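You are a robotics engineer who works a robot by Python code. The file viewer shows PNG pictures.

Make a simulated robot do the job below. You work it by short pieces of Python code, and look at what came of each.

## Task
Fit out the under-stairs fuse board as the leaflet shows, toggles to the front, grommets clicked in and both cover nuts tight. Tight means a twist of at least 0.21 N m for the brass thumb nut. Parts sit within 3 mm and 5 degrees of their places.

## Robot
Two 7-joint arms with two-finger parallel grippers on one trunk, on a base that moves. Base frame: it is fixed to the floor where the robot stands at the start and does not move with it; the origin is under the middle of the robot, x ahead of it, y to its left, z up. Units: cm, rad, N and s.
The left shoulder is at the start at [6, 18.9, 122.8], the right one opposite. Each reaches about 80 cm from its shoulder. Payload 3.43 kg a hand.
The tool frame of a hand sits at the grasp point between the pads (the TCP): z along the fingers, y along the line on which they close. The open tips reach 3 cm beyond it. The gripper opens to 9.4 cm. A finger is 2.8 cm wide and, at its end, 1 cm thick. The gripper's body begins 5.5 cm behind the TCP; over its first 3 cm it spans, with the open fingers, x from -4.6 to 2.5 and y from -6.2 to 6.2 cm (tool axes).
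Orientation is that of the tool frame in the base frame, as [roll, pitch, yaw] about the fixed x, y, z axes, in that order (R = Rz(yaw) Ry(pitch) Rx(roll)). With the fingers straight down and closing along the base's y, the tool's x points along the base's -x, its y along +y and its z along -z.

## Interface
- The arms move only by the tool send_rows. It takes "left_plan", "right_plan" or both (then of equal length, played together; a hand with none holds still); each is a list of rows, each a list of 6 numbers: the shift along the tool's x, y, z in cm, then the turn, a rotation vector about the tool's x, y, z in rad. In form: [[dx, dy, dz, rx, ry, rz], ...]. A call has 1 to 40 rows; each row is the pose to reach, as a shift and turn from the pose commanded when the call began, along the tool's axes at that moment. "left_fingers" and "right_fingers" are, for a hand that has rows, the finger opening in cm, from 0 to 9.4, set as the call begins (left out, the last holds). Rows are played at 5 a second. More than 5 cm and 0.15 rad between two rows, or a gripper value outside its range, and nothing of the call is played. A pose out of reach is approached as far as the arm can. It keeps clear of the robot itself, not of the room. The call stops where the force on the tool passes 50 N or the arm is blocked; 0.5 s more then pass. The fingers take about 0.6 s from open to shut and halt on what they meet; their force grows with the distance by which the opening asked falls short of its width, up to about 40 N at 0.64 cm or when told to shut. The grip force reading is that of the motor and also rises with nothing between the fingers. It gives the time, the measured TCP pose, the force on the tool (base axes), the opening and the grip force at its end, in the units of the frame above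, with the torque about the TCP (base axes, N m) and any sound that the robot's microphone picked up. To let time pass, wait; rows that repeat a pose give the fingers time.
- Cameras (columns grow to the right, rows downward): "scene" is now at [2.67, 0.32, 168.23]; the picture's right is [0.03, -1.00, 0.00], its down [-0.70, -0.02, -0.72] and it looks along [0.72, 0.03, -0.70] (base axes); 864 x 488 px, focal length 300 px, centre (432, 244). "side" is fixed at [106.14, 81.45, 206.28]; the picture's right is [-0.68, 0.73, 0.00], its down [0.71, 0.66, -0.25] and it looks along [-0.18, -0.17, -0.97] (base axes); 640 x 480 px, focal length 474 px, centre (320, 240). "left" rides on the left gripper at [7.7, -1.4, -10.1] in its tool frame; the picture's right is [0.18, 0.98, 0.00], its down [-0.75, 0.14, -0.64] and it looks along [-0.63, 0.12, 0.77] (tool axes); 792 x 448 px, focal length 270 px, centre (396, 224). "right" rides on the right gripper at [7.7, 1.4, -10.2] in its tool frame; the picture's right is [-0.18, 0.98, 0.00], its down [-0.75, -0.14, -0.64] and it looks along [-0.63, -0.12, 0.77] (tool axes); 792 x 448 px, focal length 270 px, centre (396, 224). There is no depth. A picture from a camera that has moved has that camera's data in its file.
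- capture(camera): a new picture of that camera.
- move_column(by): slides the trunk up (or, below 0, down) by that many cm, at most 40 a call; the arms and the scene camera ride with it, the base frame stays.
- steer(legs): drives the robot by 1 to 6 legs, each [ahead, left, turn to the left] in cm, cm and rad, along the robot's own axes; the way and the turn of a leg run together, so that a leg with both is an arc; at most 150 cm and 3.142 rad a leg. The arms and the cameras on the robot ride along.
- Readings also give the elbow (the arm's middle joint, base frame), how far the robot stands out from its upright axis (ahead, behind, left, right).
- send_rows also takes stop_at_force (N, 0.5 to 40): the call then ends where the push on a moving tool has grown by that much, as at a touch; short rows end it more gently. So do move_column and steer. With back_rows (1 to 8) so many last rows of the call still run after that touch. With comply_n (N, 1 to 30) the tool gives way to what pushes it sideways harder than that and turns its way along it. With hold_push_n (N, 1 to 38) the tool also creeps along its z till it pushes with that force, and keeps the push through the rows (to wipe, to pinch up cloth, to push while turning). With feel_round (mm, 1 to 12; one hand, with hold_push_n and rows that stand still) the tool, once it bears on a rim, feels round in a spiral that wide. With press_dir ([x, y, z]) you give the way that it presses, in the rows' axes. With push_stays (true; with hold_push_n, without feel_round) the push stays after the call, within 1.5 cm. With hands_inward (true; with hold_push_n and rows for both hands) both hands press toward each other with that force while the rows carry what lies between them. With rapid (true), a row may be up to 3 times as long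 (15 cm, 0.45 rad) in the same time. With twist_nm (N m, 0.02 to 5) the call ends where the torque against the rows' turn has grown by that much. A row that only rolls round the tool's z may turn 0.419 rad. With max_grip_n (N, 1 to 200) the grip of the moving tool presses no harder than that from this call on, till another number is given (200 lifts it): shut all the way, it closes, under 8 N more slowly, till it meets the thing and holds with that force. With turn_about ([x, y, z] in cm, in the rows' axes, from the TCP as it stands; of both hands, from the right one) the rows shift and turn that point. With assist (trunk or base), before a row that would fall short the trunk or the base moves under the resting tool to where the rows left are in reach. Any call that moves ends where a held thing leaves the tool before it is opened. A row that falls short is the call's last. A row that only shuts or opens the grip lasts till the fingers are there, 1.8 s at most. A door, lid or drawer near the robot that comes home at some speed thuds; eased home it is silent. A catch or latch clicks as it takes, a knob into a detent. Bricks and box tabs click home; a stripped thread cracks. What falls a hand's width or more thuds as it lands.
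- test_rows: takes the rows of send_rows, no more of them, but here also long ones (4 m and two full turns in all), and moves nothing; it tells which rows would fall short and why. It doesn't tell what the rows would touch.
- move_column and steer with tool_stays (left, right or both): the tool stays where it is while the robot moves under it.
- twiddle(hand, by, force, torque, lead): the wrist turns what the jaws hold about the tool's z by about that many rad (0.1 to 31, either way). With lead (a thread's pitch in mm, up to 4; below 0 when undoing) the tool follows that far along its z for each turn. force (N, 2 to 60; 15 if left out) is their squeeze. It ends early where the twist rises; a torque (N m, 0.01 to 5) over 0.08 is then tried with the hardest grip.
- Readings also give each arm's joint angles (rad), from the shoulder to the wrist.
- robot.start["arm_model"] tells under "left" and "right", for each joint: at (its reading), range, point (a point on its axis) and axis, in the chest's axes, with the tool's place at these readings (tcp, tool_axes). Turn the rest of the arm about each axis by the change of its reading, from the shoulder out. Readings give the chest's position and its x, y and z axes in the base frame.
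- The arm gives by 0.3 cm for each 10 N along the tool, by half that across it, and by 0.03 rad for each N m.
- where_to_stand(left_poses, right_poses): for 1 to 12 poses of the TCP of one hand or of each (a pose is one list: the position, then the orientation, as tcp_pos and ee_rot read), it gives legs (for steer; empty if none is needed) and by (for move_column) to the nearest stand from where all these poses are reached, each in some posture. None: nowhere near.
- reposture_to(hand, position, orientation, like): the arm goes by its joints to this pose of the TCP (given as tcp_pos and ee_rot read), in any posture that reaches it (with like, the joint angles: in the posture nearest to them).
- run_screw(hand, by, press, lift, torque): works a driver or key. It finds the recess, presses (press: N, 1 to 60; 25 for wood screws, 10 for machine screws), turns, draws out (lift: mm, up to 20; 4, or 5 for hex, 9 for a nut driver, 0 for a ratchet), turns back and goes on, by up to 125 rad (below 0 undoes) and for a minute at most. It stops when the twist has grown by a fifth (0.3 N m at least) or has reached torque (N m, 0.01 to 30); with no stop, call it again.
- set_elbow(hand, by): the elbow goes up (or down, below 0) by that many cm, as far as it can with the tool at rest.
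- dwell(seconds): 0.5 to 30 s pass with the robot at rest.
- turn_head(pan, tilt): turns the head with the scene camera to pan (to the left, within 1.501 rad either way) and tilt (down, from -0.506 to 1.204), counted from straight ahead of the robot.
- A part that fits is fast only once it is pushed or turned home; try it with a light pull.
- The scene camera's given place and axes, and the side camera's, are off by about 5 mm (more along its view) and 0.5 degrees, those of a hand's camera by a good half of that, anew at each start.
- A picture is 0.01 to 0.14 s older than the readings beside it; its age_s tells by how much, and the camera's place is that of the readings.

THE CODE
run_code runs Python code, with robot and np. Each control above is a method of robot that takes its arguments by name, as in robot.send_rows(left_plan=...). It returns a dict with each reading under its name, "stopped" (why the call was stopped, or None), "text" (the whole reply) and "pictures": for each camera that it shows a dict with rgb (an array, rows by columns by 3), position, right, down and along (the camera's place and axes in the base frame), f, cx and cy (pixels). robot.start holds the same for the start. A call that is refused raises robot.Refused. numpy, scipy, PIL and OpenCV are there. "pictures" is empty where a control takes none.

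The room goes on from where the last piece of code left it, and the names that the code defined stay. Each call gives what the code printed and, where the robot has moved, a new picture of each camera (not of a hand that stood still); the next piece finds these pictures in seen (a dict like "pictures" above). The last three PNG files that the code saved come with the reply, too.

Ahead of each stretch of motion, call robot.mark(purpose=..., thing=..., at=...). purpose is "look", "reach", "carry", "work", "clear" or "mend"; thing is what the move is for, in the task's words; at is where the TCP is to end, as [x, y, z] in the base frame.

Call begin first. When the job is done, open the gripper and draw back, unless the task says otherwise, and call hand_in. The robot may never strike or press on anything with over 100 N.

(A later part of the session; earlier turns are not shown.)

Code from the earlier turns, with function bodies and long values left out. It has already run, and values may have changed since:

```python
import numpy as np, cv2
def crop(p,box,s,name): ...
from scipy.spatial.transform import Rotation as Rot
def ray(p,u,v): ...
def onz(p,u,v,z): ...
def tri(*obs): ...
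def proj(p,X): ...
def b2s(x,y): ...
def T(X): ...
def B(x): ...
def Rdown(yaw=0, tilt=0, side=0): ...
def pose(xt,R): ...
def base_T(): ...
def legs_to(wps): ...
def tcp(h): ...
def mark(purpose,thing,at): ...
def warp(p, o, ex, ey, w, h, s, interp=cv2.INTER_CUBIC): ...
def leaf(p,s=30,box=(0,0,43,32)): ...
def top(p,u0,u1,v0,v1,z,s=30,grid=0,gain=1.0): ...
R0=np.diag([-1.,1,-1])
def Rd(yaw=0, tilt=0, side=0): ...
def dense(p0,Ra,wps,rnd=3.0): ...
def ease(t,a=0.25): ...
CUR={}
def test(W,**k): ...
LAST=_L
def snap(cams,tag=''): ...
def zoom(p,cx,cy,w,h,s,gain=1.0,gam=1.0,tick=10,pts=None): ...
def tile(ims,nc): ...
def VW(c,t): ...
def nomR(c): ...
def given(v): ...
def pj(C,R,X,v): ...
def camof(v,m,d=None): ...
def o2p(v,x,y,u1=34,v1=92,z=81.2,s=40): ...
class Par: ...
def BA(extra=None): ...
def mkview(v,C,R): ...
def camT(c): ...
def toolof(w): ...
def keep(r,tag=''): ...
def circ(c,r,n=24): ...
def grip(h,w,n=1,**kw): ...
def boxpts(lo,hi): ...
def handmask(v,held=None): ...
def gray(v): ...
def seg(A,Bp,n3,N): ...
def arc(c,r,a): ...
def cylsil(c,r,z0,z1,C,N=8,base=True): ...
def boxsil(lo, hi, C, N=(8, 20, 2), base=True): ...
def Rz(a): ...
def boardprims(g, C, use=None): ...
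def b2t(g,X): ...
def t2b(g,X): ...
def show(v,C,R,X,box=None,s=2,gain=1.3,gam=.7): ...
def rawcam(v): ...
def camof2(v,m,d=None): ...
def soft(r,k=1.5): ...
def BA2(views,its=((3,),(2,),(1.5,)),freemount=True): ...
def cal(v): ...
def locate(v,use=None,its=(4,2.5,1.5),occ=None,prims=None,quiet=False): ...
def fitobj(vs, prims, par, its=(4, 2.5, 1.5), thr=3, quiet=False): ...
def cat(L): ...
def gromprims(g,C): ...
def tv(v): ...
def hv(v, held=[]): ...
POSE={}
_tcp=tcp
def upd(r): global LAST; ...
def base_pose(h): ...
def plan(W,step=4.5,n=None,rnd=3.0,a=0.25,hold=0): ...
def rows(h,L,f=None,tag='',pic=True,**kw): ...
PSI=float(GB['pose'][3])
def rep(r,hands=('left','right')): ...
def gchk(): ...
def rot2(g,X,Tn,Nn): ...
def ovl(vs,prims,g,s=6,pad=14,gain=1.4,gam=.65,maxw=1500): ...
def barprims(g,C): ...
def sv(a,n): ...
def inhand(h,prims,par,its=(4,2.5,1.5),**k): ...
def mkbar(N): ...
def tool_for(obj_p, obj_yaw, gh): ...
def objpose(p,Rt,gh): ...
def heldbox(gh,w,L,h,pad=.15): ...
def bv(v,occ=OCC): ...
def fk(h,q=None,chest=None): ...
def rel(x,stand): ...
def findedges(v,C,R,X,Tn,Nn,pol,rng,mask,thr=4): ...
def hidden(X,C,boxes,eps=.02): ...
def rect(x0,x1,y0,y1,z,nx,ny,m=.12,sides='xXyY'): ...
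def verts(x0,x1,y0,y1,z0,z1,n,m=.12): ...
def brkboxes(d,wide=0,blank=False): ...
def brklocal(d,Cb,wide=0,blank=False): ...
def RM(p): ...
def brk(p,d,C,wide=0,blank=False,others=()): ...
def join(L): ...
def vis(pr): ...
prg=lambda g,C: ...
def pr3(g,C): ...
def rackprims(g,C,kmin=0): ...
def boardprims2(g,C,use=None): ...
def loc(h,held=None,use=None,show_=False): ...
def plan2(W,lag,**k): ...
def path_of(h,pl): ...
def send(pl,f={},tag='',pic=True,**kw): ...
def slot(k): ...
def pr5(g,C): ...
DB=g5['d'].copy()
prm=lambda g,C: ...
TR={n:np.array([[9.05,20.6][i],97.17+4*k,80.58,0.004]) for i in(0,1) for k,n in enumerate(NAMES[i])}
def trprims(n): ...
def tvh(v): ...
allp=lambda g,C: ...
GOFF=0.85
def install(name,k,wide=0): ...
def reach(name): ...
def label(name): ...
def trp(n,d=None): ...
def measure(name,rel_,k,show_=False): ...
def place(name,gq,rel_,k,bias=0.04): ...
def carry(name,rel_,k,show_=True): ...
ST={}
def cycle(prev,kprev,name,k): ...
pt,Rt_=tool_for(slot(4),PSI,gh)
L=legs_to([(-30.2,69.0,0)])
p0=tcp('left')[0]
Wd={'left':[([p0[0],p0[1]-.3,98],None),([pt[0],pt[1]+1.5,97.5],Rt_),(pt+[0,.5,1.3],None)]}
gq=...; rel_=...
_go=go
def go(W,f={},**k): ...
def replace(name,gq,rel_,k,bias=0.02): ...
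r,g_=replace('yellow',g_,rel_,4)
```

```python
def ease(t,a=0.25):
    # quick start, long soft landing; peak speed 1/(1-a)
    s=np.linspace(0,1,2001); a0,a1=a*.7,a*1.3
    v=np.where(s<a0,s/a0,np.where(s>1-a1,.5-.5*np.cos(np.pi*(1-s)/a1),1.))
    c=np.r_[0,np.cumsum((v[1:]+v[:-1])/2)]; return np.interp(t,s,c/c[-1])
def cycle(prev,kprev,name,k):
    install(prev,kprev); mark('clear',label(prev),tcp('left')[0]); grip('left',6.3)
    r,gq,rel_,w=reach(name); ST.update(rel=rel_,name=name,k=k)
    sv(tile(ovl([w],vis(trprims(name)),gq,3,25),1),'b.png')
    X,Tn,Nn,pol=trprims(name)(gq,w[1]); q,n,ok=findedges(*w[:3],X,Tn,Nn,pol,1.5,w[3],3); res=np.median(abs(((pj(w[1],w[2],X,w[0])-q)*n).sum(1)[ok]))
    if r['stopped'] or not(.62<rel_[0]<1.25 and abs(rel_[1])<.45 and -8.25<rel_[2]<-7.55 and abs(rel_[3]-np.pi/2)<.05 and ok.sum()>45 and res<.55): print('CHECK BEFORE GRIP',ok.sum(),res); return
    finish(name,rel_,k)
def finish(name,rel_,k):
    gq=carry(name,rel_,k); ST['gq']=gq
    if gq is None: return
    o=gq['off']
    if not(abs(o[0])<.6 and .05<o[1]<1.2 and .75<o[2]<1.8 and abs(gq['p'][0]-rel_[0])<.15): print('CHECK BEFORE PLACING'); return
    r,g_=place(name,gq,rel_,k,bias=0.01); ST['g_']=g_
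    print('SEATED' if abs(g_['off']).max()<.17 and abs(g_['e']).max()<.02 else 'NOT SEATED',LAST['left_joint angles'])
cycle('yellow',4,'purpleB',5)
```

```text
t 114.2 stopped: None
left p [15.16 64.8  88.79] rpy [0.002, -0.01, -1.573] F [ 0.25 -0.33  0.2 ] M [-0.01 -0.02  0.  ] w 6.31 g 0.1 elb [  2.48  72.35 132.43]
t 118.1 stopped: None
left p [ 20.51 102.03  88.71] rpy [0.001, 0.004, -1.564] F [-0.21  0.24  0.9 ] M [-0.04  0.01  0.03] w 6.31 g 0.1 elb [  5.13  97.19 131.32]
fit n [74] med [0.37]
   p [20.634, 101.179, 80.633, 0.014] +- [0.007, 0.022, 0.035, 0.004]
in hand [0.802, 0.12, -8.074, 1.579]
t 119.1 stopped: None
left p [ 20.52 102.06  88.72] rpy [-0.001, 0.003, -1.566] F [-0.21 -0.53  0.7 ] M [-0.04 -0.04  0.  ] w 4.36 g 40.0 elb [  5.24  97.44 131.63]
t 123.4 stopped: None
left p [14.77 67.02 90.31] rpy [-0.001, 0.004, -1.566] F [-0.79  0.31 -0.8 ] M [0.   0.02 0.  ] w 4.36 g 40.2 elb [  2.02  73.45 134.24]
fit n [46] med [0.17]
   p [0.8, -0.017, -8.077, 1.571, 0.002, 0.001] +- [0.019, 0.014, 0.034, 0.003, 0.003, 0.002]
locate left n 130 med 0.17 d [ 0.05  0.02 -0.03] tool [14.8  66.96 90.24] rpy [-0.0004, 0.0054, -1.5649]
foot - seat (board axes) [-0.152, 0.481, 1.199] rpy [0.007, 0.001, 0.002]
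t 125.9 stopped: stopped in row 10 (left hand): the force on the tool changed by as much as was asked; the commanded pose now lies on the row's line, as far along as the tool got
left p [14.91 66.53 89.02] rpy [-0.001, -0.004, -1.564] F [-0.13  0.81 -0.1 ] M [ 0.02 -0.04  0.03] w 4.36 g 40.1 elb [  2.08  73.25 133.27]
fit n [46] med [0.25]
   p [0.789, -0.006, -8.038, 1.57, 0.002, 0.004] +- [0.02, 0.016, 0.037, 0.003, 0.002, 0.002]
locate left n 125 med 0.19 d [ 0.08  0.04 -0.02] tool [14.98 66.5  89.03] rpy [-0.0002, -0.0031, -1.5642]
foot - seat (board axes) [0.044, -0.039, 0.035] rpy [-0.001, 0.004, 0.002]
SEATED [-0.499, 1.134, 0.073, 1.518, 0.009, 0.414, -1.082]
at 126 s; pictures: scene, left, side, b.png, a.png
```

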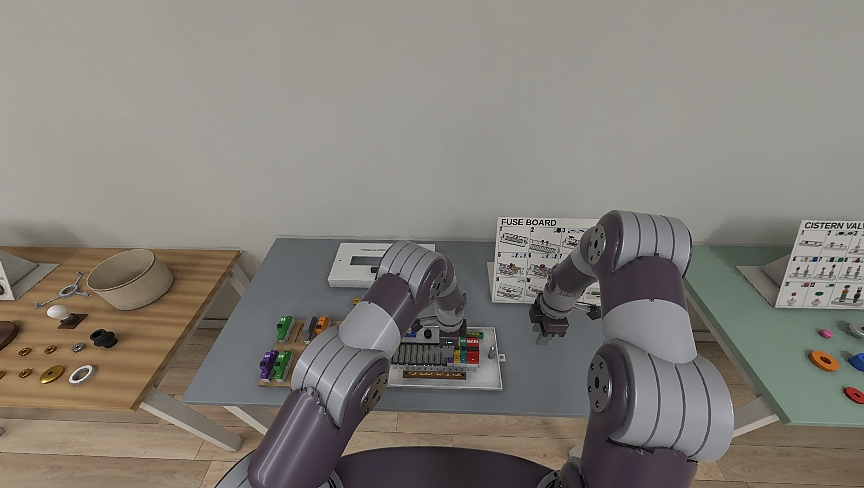

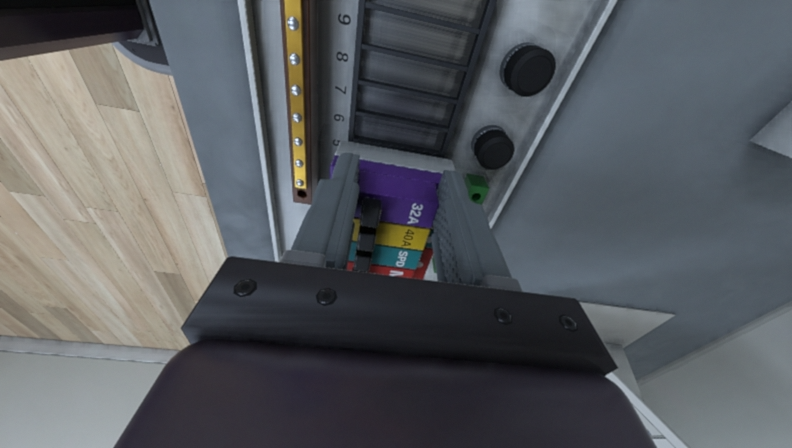

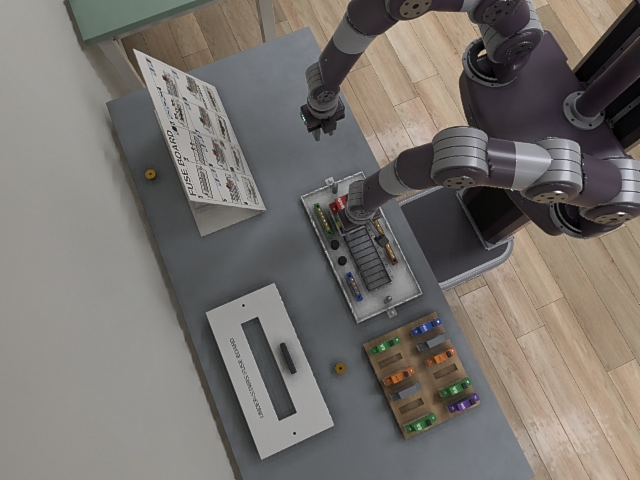

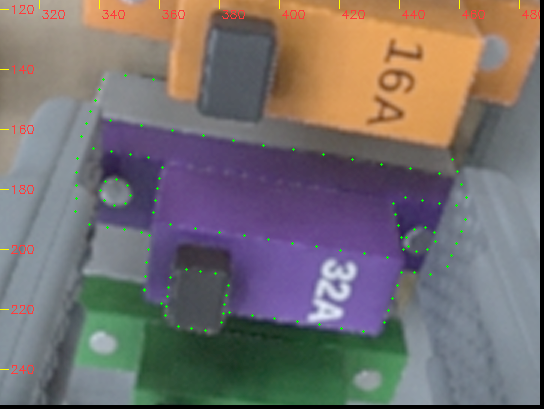

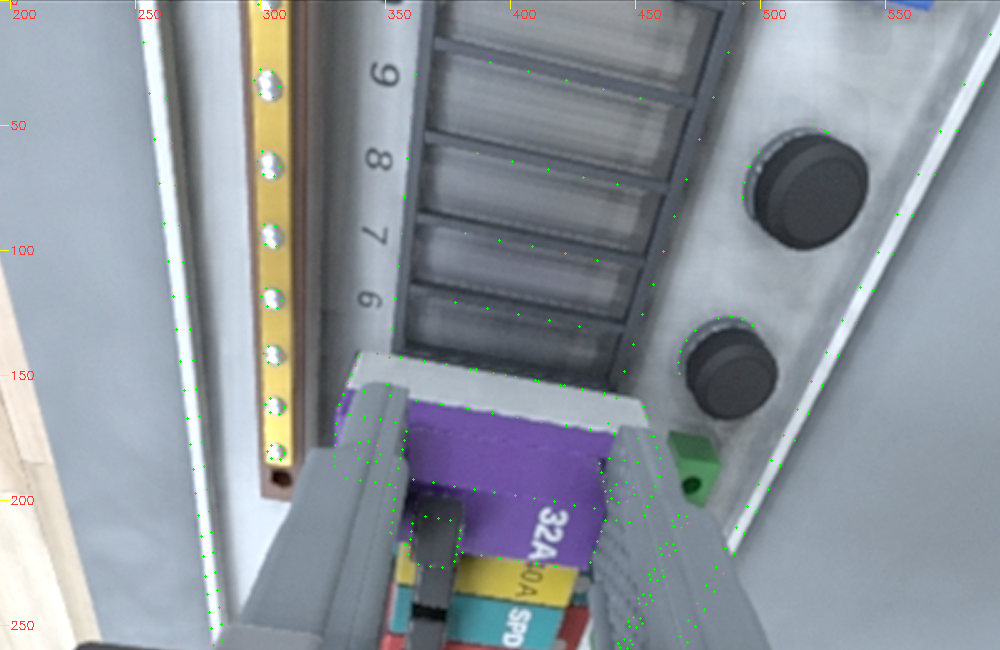

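```python
GZ=7.92
def carry(name,rel_,k,show_=False,_c=carry): return _c(name,rel_,k,show_)
cycle('purpleB',5,'purpleF',6)
```

```text
t 126.4 stopped: None
left p [14.9  66.54 89.02] rpy [-0.003, -0.002, -1.564] F [ 0.04 -0.85 -0.5 ] M [-0.04  0.    0.01] w 6.25 g 0.1 elb [  2.08  73.25 133.27]
t 131.2 stopped: None
left p [  9.26 118.15  88.27] rpy [0.002, -0.006, -1.567] F [-0.32 -1.01 -0.1 ] M [-0.03 -0.   -0.02] w 6.25 g 0.0 elb [ -1.79 108.12 132.06]
fit n [83] med [0.2]
   p [8.994, 117.128, 80.654, 0.003] +- [0.007, 0.017, 0.026, 0.003]
in hand [0.927, -0.361, -7.564, 1.568]
t 132.1 stopped: None
left p [  9.28 118.1   88.16] rpy [-0.001, -0.006, -1.567] F [-2.93  0.47  0.4 ] M [ 0.06  0.09 -0.01] w 4.44 g 40.0 elb [ -1.79 108.12 132.06]
t 137.0 stopped: None
left p [15.09 68.86 89.95] rpy [0.003, 0.004, -1.567] F [-0.5   0.65 -1.9 ] M [0.03 0.   0.03] w 4.44 g 39.9 elb [  1.98  75.07 134.29]
fit n [36] med [0.23]
   p [0.891, 0.009, -7.527, 1.574, 0.002, 0.002] +- [0.023, 0.022, 0.038, 0.003, 0.003, 0.003]
locate left n 131 med 0.19 d [-0.04  0.07 -0.09] tool [15.01 68.95 89.84] rpy [0.0026, 0.0044, -1.5666]
foot - seat (board axes) [0.117, 0.569, 1.35] rpy [0.007, -0.001, 0.004]
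t 139.0 stopped: stopped in row 8 (left hand): the force on the tool changed by as much as was asked; the commanded pose now lies on the row's line, as far along as the tool got
left p [14.87 68.34 89.18] rpy [0.004, -0.004, -1.568] F [ 1.77  0.44 -0.9 ] M [ 0.1  -0.05  0.02] w 4.44 g 39.7 elb [  2.03  74.73 133.44]
fit n [35] med [0.22]
   p [0.889, 0.032, -7.52, 1.573, 0.002, 0.002] +- [0.023, 0.022, 0.039, 0.003, 0.003, 0.003]
locate left n 138 med 0.21 d [ 0.02  0.06 -0.14] tool [14.9  68.36 89.07] rpy [0.004, -0.0022, -1.5663]
foot - seat (board axes) [0.034, -0.068, 0.595] rpy [0.0, -0.002, 0.003]
NOT SEATED [-0.464, 1.035, 0.241, 1.466, 0.003, 0.393, -1.114]
at 139 s; pictures: scene, left, side, b.png
```

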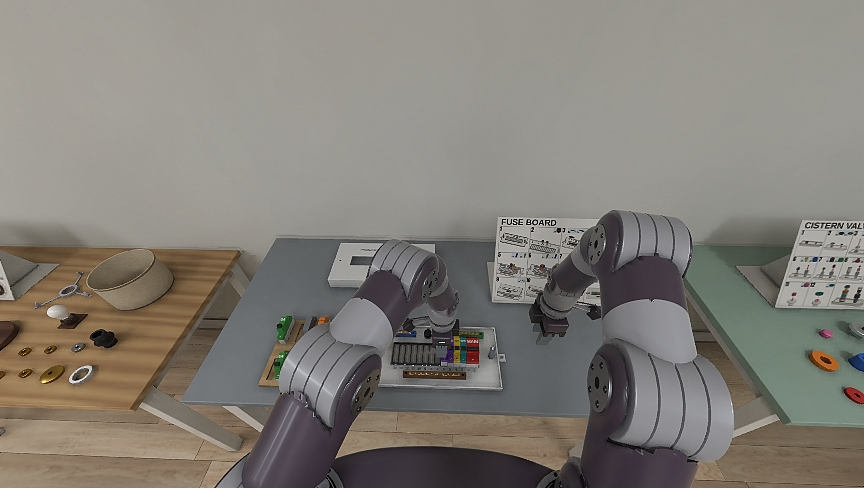

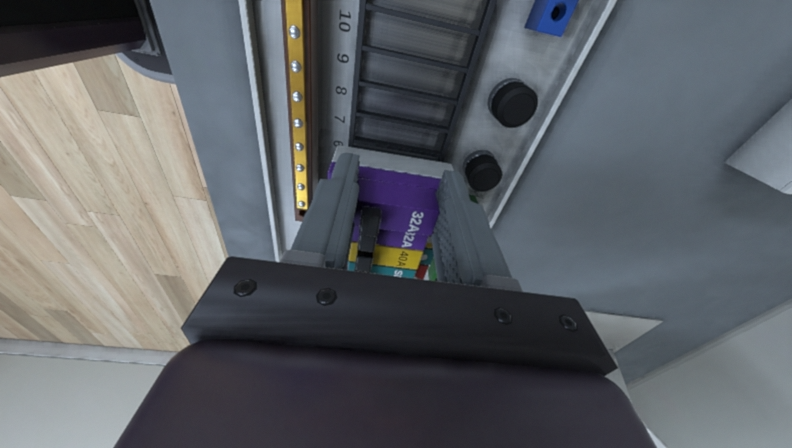

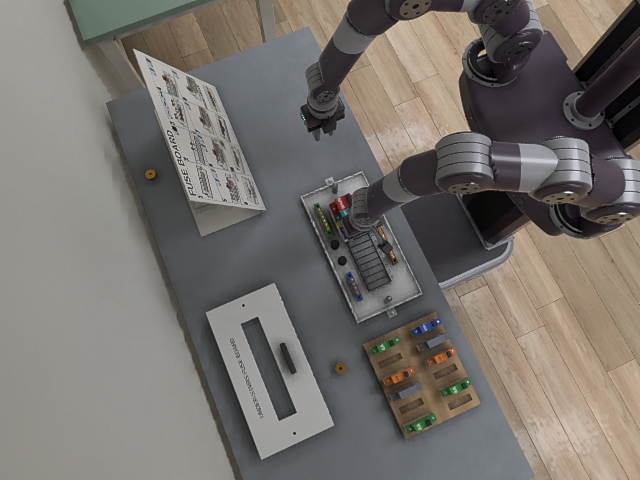

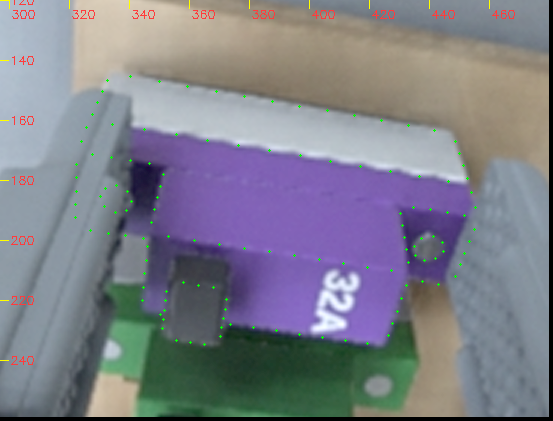

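```python
rel_=ST['rel']; v=CUR['left']; g_=ST['g_']
pr=lambda g,C: brk(g['p'],DB,C,0,False)
ims=[]
for t_ in('teal_in','yellow_in2','purpleB_in','purpleF_in'):
    x=VW('left',t_); ims.append(zoom(x,396,180,150,110,5,1.3,.7))
sv(tile(ims,2),'a.png')
sv(tile(ovl([hv(v)],vis(pr),g_,7,12),1),'b.png')
```

```text
at 139 s; pictures: a.png, b.png
```

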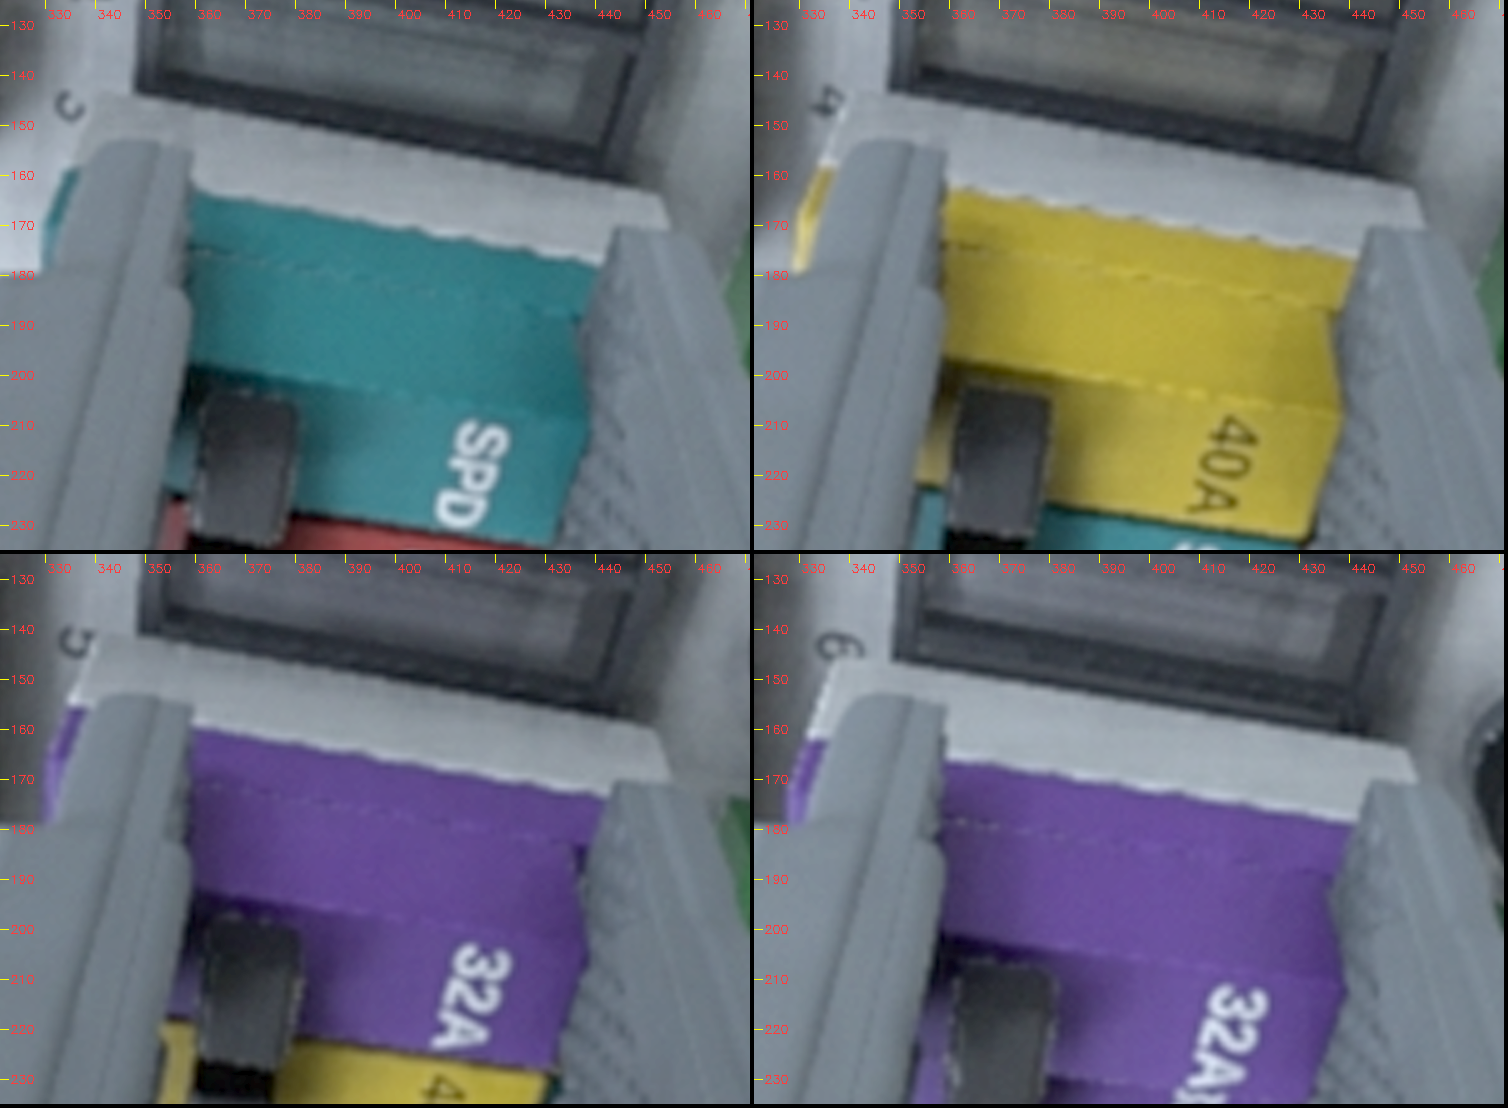

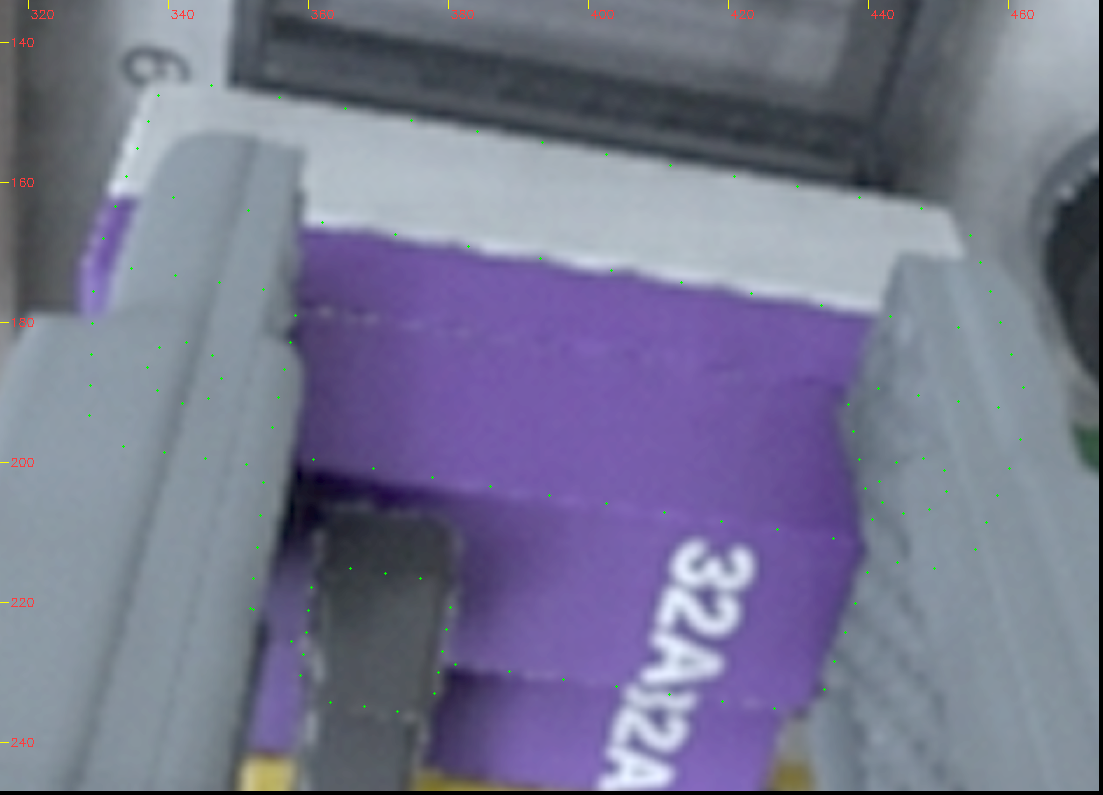

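```python
def fingermask(v):
    m=np.zeros(v['rgb'].shape[:2],np.uint8); dw=(v['w']-4.44)
    L=np.array([(359.5,154),(346,152),(340,155),(335,165),(331.5,179),(318,180),(290,260),(353,262),(353,225),(359,190)],float)
    Rr=np.array([(444.5,169.5),(456,170.5),(463,177),(470,199),(482,205),(520,290),(437,285),(431,235),(438,212),(436,190)],float)
    L[:,0]-=dw*9.8; Rr[:,0]+=dw*8.7
    for P_ in(L,Rr): cv2.fillPoly(m,[np.round((P_-.5)*8).astype(np.int32)],1,shift=3)
    m[262:]=1
    return cv2.dilate(m,np.ones((3,3),np.uint8))
def brkheld(p,C,blank=False,d=None):
    d=DB if d is None else d
    Lb,w,z0,zg,zs,Ln,zn,t0,t1,wt,zt,xs,zsc=d
    L=[seg([-3.7,w,z0],[-3.2,w,z0],[0,1,0],4),seg([3.2,w,z0],[3.7,w,z0],[0,1,0],4),seg([-3,w,z0],[3,w,z0],[0,1,0],8),seg([-3,w,zg],[3,w,zg],[0,1,0],14),seg([-2.1,w,zn],[2.1,w,zn],[0,1,0],10),seg([-2.1,-w,zn],[2.1,-w,zn],[0,-1,0],10)]
    L+=[seg([s*Lb,w,z0+.25],[s*Lb,w,zs-.2],[s,0,0],14) for s in(-1,1)]
    if not blank: L+=[seg([t1,-wt+.15,zt-.05],[t1,wt-.15,zt-.05],[1,0,0],6),seg([t0,-wt+.15,zt-.05],[t0,wt-.15,zt-.05],[-1,0,0],6),seg([t0+.15,wt,zn],[t1-.15,wt,zn],[0,1,0],4)]
    X,Tn,Nn,pol=cat([(a,0) for a in L]); Q=RM(p); return X@Q.T+p[:3],Tn@Q.T,Nn@Q.T,pol
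def fitheld(v,rel_,blank=False,quiet=False):
    h=hv(v); h=(*h[:3],fingermask(v))
    def pr(g,C):
        p=g['p'].copy(); p[1]=p[1]-5.6*np.sin(p[5])   # p[1]: offset of the gripped nose
        return brkheld(p,C,blank)
    g=fitobj([h],pr,dict(p=([rel_[0],0,rel_[2],np.pi/2,0,0],[.1,.04,.06,.006,.004,.02])),its=(3,2,1.5,1.5),quiet=quiet)
    ov=ovl([h],pr,g,5,10)[0]
    g['p']=g['p'].copy(); g['p'][1]-=5.6*np.sin(g['p'][5]); return g,ov
ims=[]
for t_,rl,k in(('teal_in',[.844,0,-7.725],3),('yellow_in',[.87,0,-7.81],4),('yellow_in2',[.87,0,-7.81],4),('purpleB_in',[.8,0,-8.07],5),('purpleF_hov',ST['rel'],6),('purpleF_in',ST['rel'],6)):
    x=VW('left',t_); gq,ov=fitheld(x,rl); ims.append(ov); p,Rt=toolof(cal(x)); H=Rt@R0
    print(t_,'foot',np.round((p+H@gq['p'][:3]-slot(k))@Rz(PSI),3).tolist(),np.round(Rot.from_matrix(Rz(PSI).T@H@RM(gq['p'])).as_euler('xyz'),3).tolist())
sv(tile(ims[2:],2),'a.png')
```

```text
fit n [65] med [0.25]
   p [0.85, 0.02, -7.665, 1.568, 0.006, -0.015] +- [0.022, 0.009, 0.041, 0.003, 0.003, 0.004]
teal_in foot [0.128, -0.013, -0.003] [0.003, -0.014, -0.003]
fit n [70] med [0.18]
   p [0.847, 0.002, -7.776, 1.57, 0.004, 0.0] +- [0.018, 0.007, 0.034, 0.003, 0.003, 0.003]
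yellow_in foot [-0.142, 0.228, 0.719] [0.001, 0.002, 0.006]
fit n [70] med [0.17]
   p [0.839, 0.004, -7.768, 1.568, 0.005, 0.003] +- [0.018, 0.008, 0.033, 0.003, 0.003, 0.003]
yellow_in2 foot [0.013, -0.015, 0.023] [-0.004, 0.007, -0.007]
fit n [69] med [0.2]
   p [0.769, 0.014, -8.002, 1.566, 0.004, 0.01] +- [0.018, 0.008, 0.037, 0.003, 0.003, 0.003]
purpleB_in foot [0.007, -0.019, 0.071] [0.001, 0.01, -0.001]
fit n [66] med [0.18]
   p [0.885, -0.012, -7.515, 1.572, 0.004, 0.022] +- [0.019, 0.008, 0.035, 0.003, 0.003, 0.003]
purpleF_hov foot [-0.026, 0.575, 1.361] [0.008, 0.019, 0.002]
fit n [69] med [0.19]
   p [0.879, 0.0, -7.509, 1.572, 0.006, 0.025] +- [0.019, 0.008, 0.036, 0.003, 0.003, 0.003]
purpleF_in foot [-0.136, -0.057, 0.606] [0.004, 0.021, 0.002]
at 139 s; pictures: a.png
```

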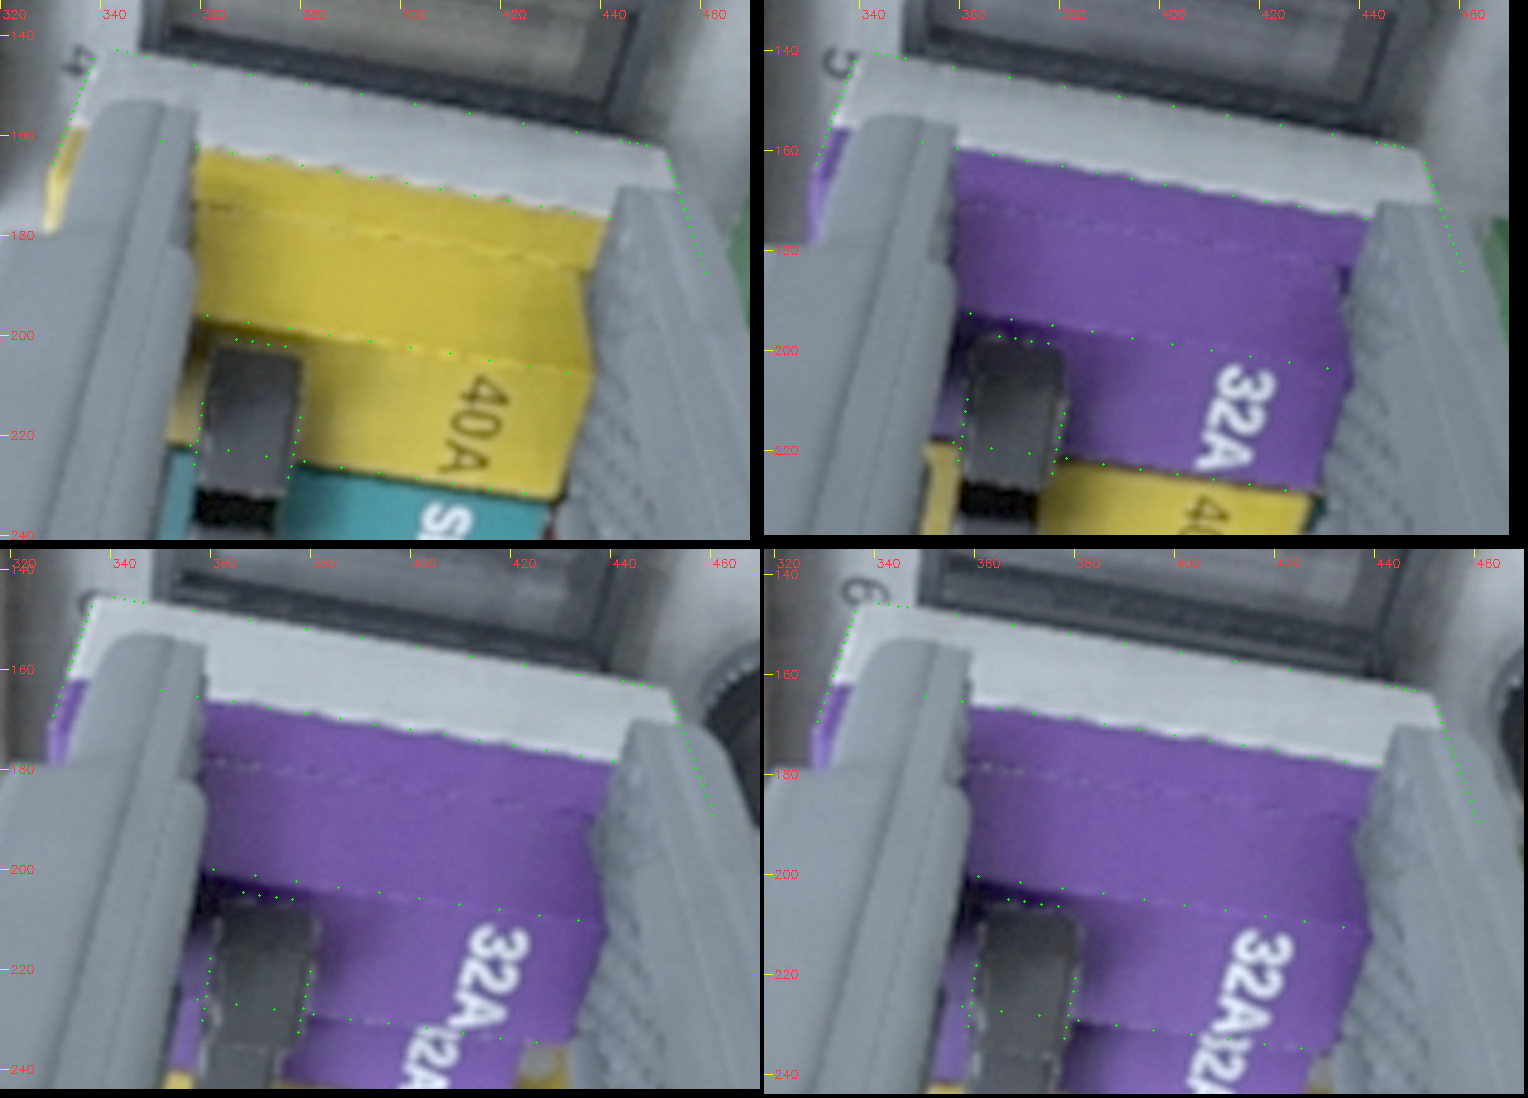

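```python
def measure(name,rel_,k,show_=False):
    gq,ov=fitheld(CUR['left'],rel_,name.startswith('blank')); sv(ov,'a.png')
    p,Rt=loc('left',heldbox(gq,3.9,.9,7.3),use='bars')
    H=Rt@R0; foot=p+H@gq['p'][:3]; Ro=H@RM(gq['p']); e=Rot.from_matrix(Rz(PSI).T@Ro).as_euler('xyz')
    gq['off']=(foot-slot(k))@Rz(PSI); gq['e']=e
    print('foot - seat (board axes)',np.round(gq['off'],3).tolist(),'rpy',np.round(e,3).tolist())
    return gq
def replace(name,gq,rel_,k,bias=0.0):
    H=Rz(PSI)@RM(gq['p']).T; pt=slot(k)-H@gq['p'][:3]+[0,bias,0]; Rt_=H@R0; o=gq['off']
    L=[[0,0,o[2]+.15],[0,0,o[2]+.15],[0,0,.62],[0,0,.45],[0,0,.22],[0,0,0],[0,0,-.25],[0,0,-.5],[0,0,-.7]]
    mark('mend',label(name),pt)
    r=rows('left',[(pt+np.array(x),Rt_) for x in L],stop_at_force=8,tag=name+'_in2')
    return r,measure(name,rel_,k)
g_=measure('purpleF',rel_,6)
r,g_=replace('purpleF',g_,rel_,6)
```

```text
fit n [69] med [0.19]
   p [0.879, 0.0, -7.509, 1.572, 0.006, 0.025] +- [0.019, 0.008, 0.036, 0.003, 0.003, 0.003]
locate left n 138 med 0.21 d [ 0.02  0.06 -0.14] tool [14.9  68.36 89.07] rpy [0.004, -0.0022, -1.5663]
foot - seat (board axes) [-0.136, -0.057, 0.606] rpy [0.004, 0.021, 0.002]
t 141.3 stopped: stopped in row 9 (left hand): the force on the tool changed by as much as was asked; the commanded pose now lies on the row's line, as far along as the tool got
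left p [14.9  68.53 88.43] rpy [0.024, -0.007, -1.573] F [ 0.27  0.88 -0.3 ] M [ 0.02 -0.02  0.02] w 4.44 g 39.9 elb [  2.33  74.66 133.21]
fit n [66] med [0.2]
   p [0.875, 0.037, -7.498, 1.569, 0.007, 0.032] +- [0.018, 0.008, 0.035, 0.003, 0.003, 0.003]
locate left n 136 med 0.23 d [-0.04  0.1  -0.05] tool [14.92 68.48 88.47] rpy [0.0224, -0.0058, -1.5715]
foot - seat (board axes) [0.026, 0.036, 0.024] rpy [0.001, 0.009, -0.006]
at 141 s; pictures: scene, left, side, a.png
```

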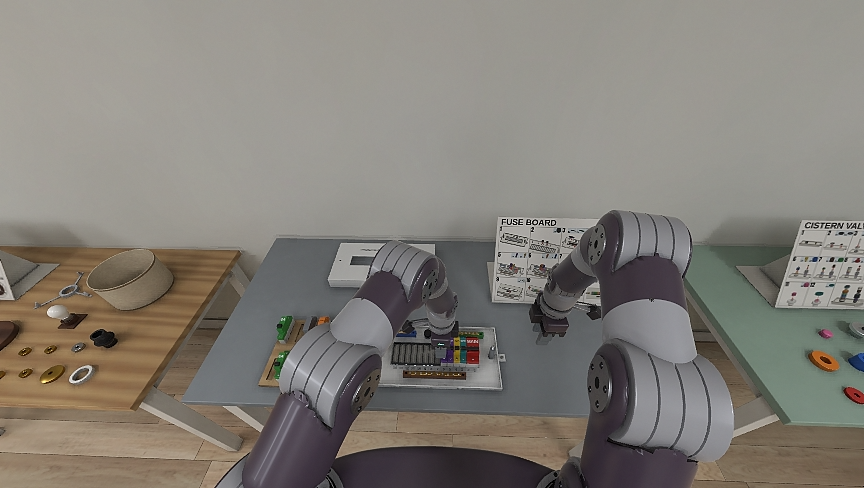

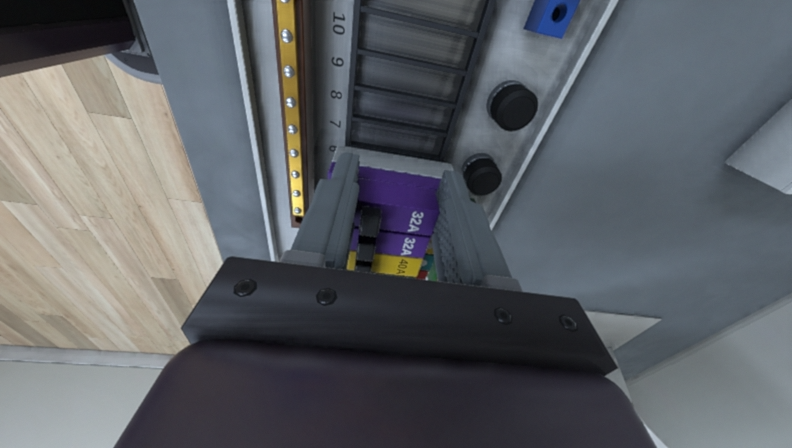

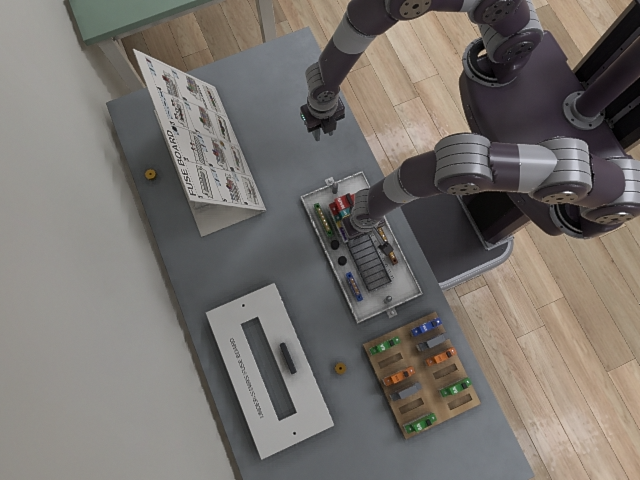

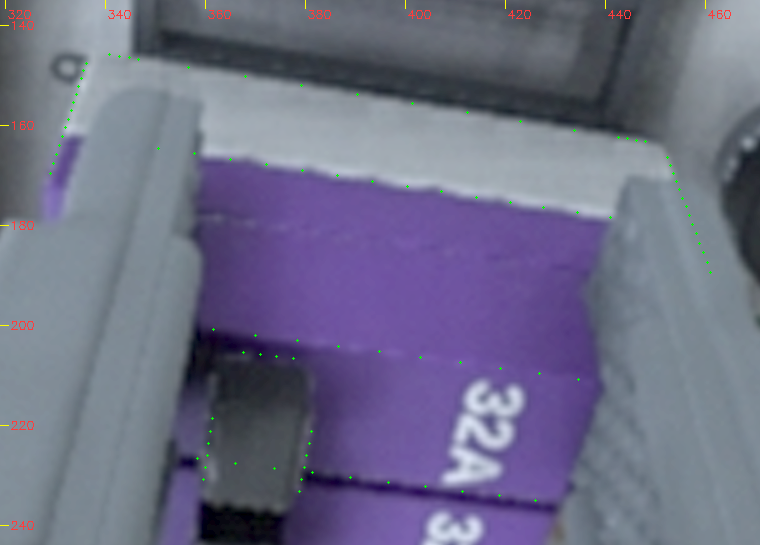

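```python
def carry(name,rel_,k,show_=False):
    d=np.array([rel_[0]-GOFF,rel_[1],rel_[2]+GZ]); d=np.where(abs(d)>[.15,.08,.2],d,0)
    row=[float(x) for x in R0@d]+[0.,0.,0.]
    r=upd(robot.send_rows(left_plan=[row,row] if d.any() else [row],left_fingers=0.)); rep(r,['left'])
    if not(4.2<LAST['left_width']<4.6 and LAST['left_finger_force']>25): print('BAD GRIP'); return None
    o=TR.pop(name); snap(['left'],name+'_held'); rel_[:3]-=d
    v=CUR['left']; h=hv(v); gq=fitobj([h],lambda g,C: brk(g['p'],DB,C,0,name.startswith('blank'),[(np.array([g['p'][0]-4,*g['p'][1:4]]),0,False)] if any(abs(x[0]-o[0])<1 and abs(x[1]-o[1]-4)<1 for x in TR.values()) else []),dict(p=([rel_[0],0,rel_[2],np.pi/2],[.15,.05,.1,.005])),its=(4,2.5,1.5),quiet=True)
    rel_[:3]=gq['p'][:3]; print('held',np.round(rel_,3).tolist())
    p_,R_=_tcp('left'); POSE['left']=(o[:3]*[1,1,0]+[0,0,80.62]-R_@R0@rel_[:3],R_)
    gh=dict(p=np.array([rel_[0],0,rel_[2],np.pi/2])); pt,Rt_=tool_for(slot(k),PSI,gh); p0=base_pose('left')[0]
    zc=88.9-rel_[2]+.3
    Wd={'left':[([*p0[:2],zc+1],None),([pt[0],pt[1]+1.4,zc+.5],Rt_),(pt+[0,.45,1.2],None)]}
    mark('carry',label(name),pt+[0,.45,1.2]); r=go(Wd,tag=name+'_hov',rnd=2.5)
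    if r['stopped'] or LAST['left_width']<4.2: print('CARRY TROUBLE'); return None
    return measure(name,rel_,k,show_)
def cycle(prev,kprev,name,k):
    install(prev,kprev); mark('clear',label(prev),tcp('left')[0]); grip('left',6.3)
    snap(['left'],prev+'_rel'); loc('left',use='bars')
    r,gq,rel_,w=reach(name); ST.update(rel=rel_,name=name,k=k)
    sv(tile(ovl([w],vis(trprims(name)),gq,3,25),1),'b.png')
    X,Tn,Nn,pol=trprims(name)(gq,w[1]); q,n,ok=findedges(*w[:3],X,Tn,Nn,pol,1.5,w[3],3); res=np.median(abs(((pj(w[1],w[2],X,w[0])-q)*n).sum(1)[ok]))
    if r['stopped'] or not(.5<rel_[0]<1.3 and abs(rel_[1])<.5 and -8.35<rel_[2]<-7.45 and abs(rel_[3]-np.pi/2)<.05 and ok.sum()>40 and res<.55): print('CHECK BEFORE GRIP',ok.sum(),res); return
    finish(name,rel_,k)
cycle('purpleF',6,'blue',7)
```

```text
t 141.9 stopped: None
left p [14.81 68.27 88.58] rpy [0.024, -0.007, -1.573] F [0.18 0.08 0.1 ] M [-0.01 -0.02  0.03] w 6.34 g 0.0 elb [  2.01  74.44 132.68]
locate left n 99 med 0.25 d [ 0.06 -0.09 -0.04] tool [14.89 68.18 88.49] rpy [0.0239, -0.0068, -1.5721]
t 145.5 stopped: None
left p [ 8.99 98.35 88.71] rpy [0.0, -0.004, -1.568] F [-0.13  0.05 -0.5 ] M [ 0.02 -0.01 -0.01] w 6.34 g 0.0 elb [  2.32  96.55 135.61]
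fit n [73] med [0.27]
   p [9.061, 97.066, 80.608, 0.008] +- [0.007, 0.022, 0.032, 0.004]
in hand [1.21, -0.031, -8.053, 1.575]
t 146.5 stopped: None
left p [ 9.22 98.01 88.44] rpy [0.0, -0.003, -1.568] F [-0.67  0.8   2.1 ] M [-0.   -0.09 -0.01] w 4.39 g 39.8 elb [  2.37  96.04 135.46]
held [1.0, -0.002, -7.89, 1.575]
t 150.2 stopped: None
left p [15.01 70.67 89.9 ] rpy [0.002, -0.001, -1.567] F [-0.21 -0.53 -1.1 ] M [ 0.   -0.03  0.01] w 4.39 g 40.2 elb [  2.23  76.29 134.23]
fit n [71] med [0.23]
   p [0.982, -0.006, -7.867, 1.57, 0.004, 0.006] +- [0.019, 0.008, 0.036, 0.003, 0.003, 0.003]
locate left n 136 med 0.24 d [-0.05  0.02 -0.11] tool [15.06 70.64 89.76] rpy [0.0017, 0.0001, -1.5651]
foot - seat (board axes) [0.114, 0.337, 0.936] rpy [0.004, 0.005, 0.001]
t 152.8 stopped: stopped in row 10 (left hand): the force on the tool changed by as much as was asked; the commanded pose now lies on the row's line, as far along as the tool got
left p [14.87 70.31 88.91] rpy [0.001, 0.0, -1.566] F [ 1.43 -0.03 -0.9 ] M [-0.02 -0.01  0.01] w 4.39 g 40.1 elb [  2.46  75.85 133.41]
fit n [69] med [0.24]
   p [0.988, 0.015, -7.876, 1.569, 0.002, 0.012] +- [0.019, 0.008, 0.035, 0.003, 0.003, 0.003]
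locate left n 132 med 0.24 d [-0.05  0.05 -0.09] tool [14.88 70.3  88.85] rpy [0.0016, 0.0006, -1.5651]
foot - seat (board axes) [-0.074, -0.007, 0.019] rpy [0.003, 0.011, 0.0]
SEATED [-0.424, 0.988, 0.33, 1.443, 0.0, 0.379, -1.15]
at 153 s; pictures: scene, left, side, b.png, a.png
```

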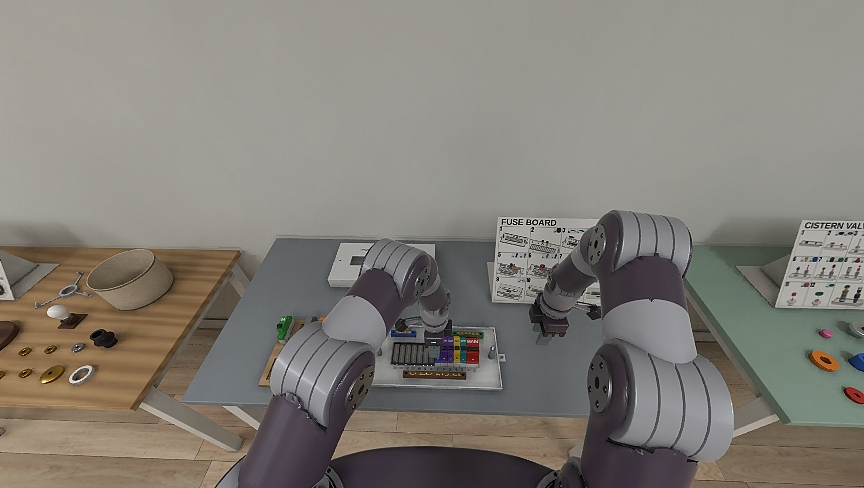

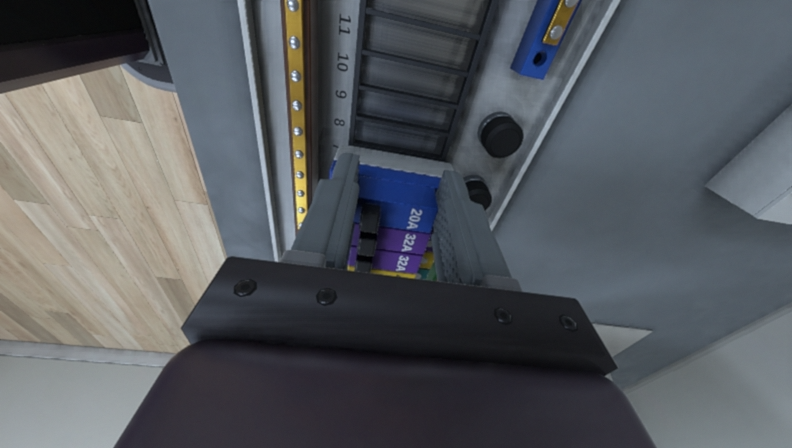

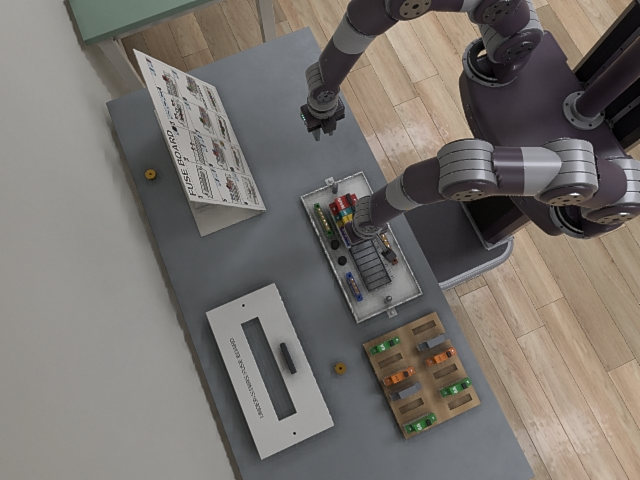

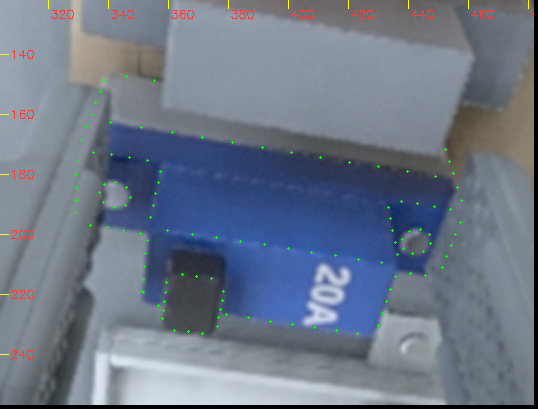

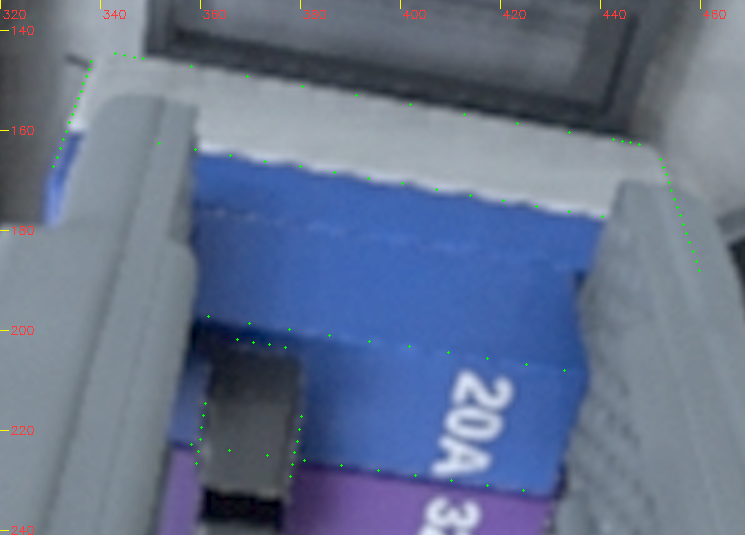

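```python
def cycle(prev,kprev,name,k):
    pre=POSE.get('left')
    install(prev,kprev); mark('clear',label(prev),tcp('left')[0]); grip('left',6.3)
    snap(['left'],prev+'_rel'); p,Rt=loc('left',use='bars')
    if pre: POSE['left']=((p+pre[0])/2,Rt)
    r,gq,rel_,w=reach(name); ST.update(rel=rel_,name=name,k=k)
    sv(tile(ovl([w],vis(trprims(name)),gq,3,25),1),'b.png')
    X,Tn,Nn,pol=trprims(name)(gq,w[1]); q,n,ok=findedges(*w[:3],X,Tn,Nn,pol,1.5,w[3],3); res=np.median(abs(((pj(w[1],w[2],X,w[0])-q)*n).sum(1)[ok]))
    if r['stopped'] or not(.5<rel_[0]<1.3 and abs(rel_[1])<.5 and -8.35<rel_[2]<-7.45 and abs(rel_[3]-np.pi/2)<.05 and ok.sum()>40 and res<.55): print('CHECK BEFORE GRIP',ok.sum(),res); return
    finish(name,rel_,k)
cycle('blue',7,'orangeF',8)
```

```text
t 153.4 stopped: None
left p [14.72 70.36 88.85] rpy [-0.002, 0.0, -1.566] F [ 0.84  0.58 -0.2 ] M [-0.01 -0.03  0.02] w 6.32 g 0.0 elb [  2.46  75.85 133.41]
locate left n 116 med 0.2 d [-0.02  0.09 -0.03] tool [14.76 70.33 88.87] rpy [0.0006, -0.0003, -1.5645]
t 157.6 stopped: None
left p [  9.09 105.86  88.43] rpy [0.004, -0.002, -1.566] F [-0.08  0.18  0.5 ] M [ 0.03  0.01 -0.01] w 6.32 g 0.1 elb [  0.33 101.55 134.44]
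fit n [90] med [0.26]
   p [9.009, 105.034, 80.614, 0.003] +- [0.007, 0.017, 0.027, 0.003]
in hand [0.761, -0.145, -7.857, 1.57]
t 158.6 stopped: None
left p [  8.93 106.    88.24] rpy [0.002, -0.003, -1.566] F [-0.02 -1.21  0.6 ] M [-0.01 -0.05 -0.01] w 4.4 g 39.5 elb [  0.47 101.45 134.52]
held [0.722, 0.01, -7.685, 1.57]
t 162.6 stopped: None
left p [14.93 72.48 89.86] rpy [0.002, -0.002, -1.566] F [-0.72 -0.09 -1.2 ] M [ 0.02 -0.    0.01] w 4.4 g 40.1 elb [  2.29  77.39 134.36]
fit n [71] med [0.2]
   p [0.688, -0.003, -7.686, 1.568, 0.007, 0.007] +- [0.017, 0.007, 0.033, 0.003, 0.003, 0.003]
locate left n 133 med 0.24 d [-0.02  0.07 -0.08] tool [14.91 72.49 89.79] rpy [0.0017, -0.0019, -1.5656]
foot - seat (board axes) [-0.026, 0.664, 1.148] rpy [0.005, 0.006, -0.001]
t 165.2 stopped: stopped in row 10 (left hand): the force on the tool changed by as much as was asked; the commanded pose now lies on the row's line, as far along as the tool got
left p [14.85 71.75 88.71] rpy [0.006, -0.002, -1.567] F [ 0.07  1.34 -0.9 ] M [ 0.16  0.03 -0.03] w 4.4 g 40.4 elb [  2.52  76.7  133.4 ]
fit n [72] med [0.23]
   p [0.706, -0.0, -7.707, 1.57, 0.005, 0.01] +- [0.017, 0.008, 0.033, 0.003, 0.003, 0.003]
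locate left n 133 med 0.26 d [ 0.01  0.1  -0.07] tool [14.87 71.77 88.68] rpy [0.0073, -0.0022, -1.5659]
foot - seat (board axes) [-0.04, -0.077, 0.017] rpy [0.003, 0.002, 0.001]
SEATED [-0.391, 0.946, 0.405, 1.422, 0.002, 0.358, -1.183]
at 165 s; pictures: scene, left, side, b.png, a.png
```

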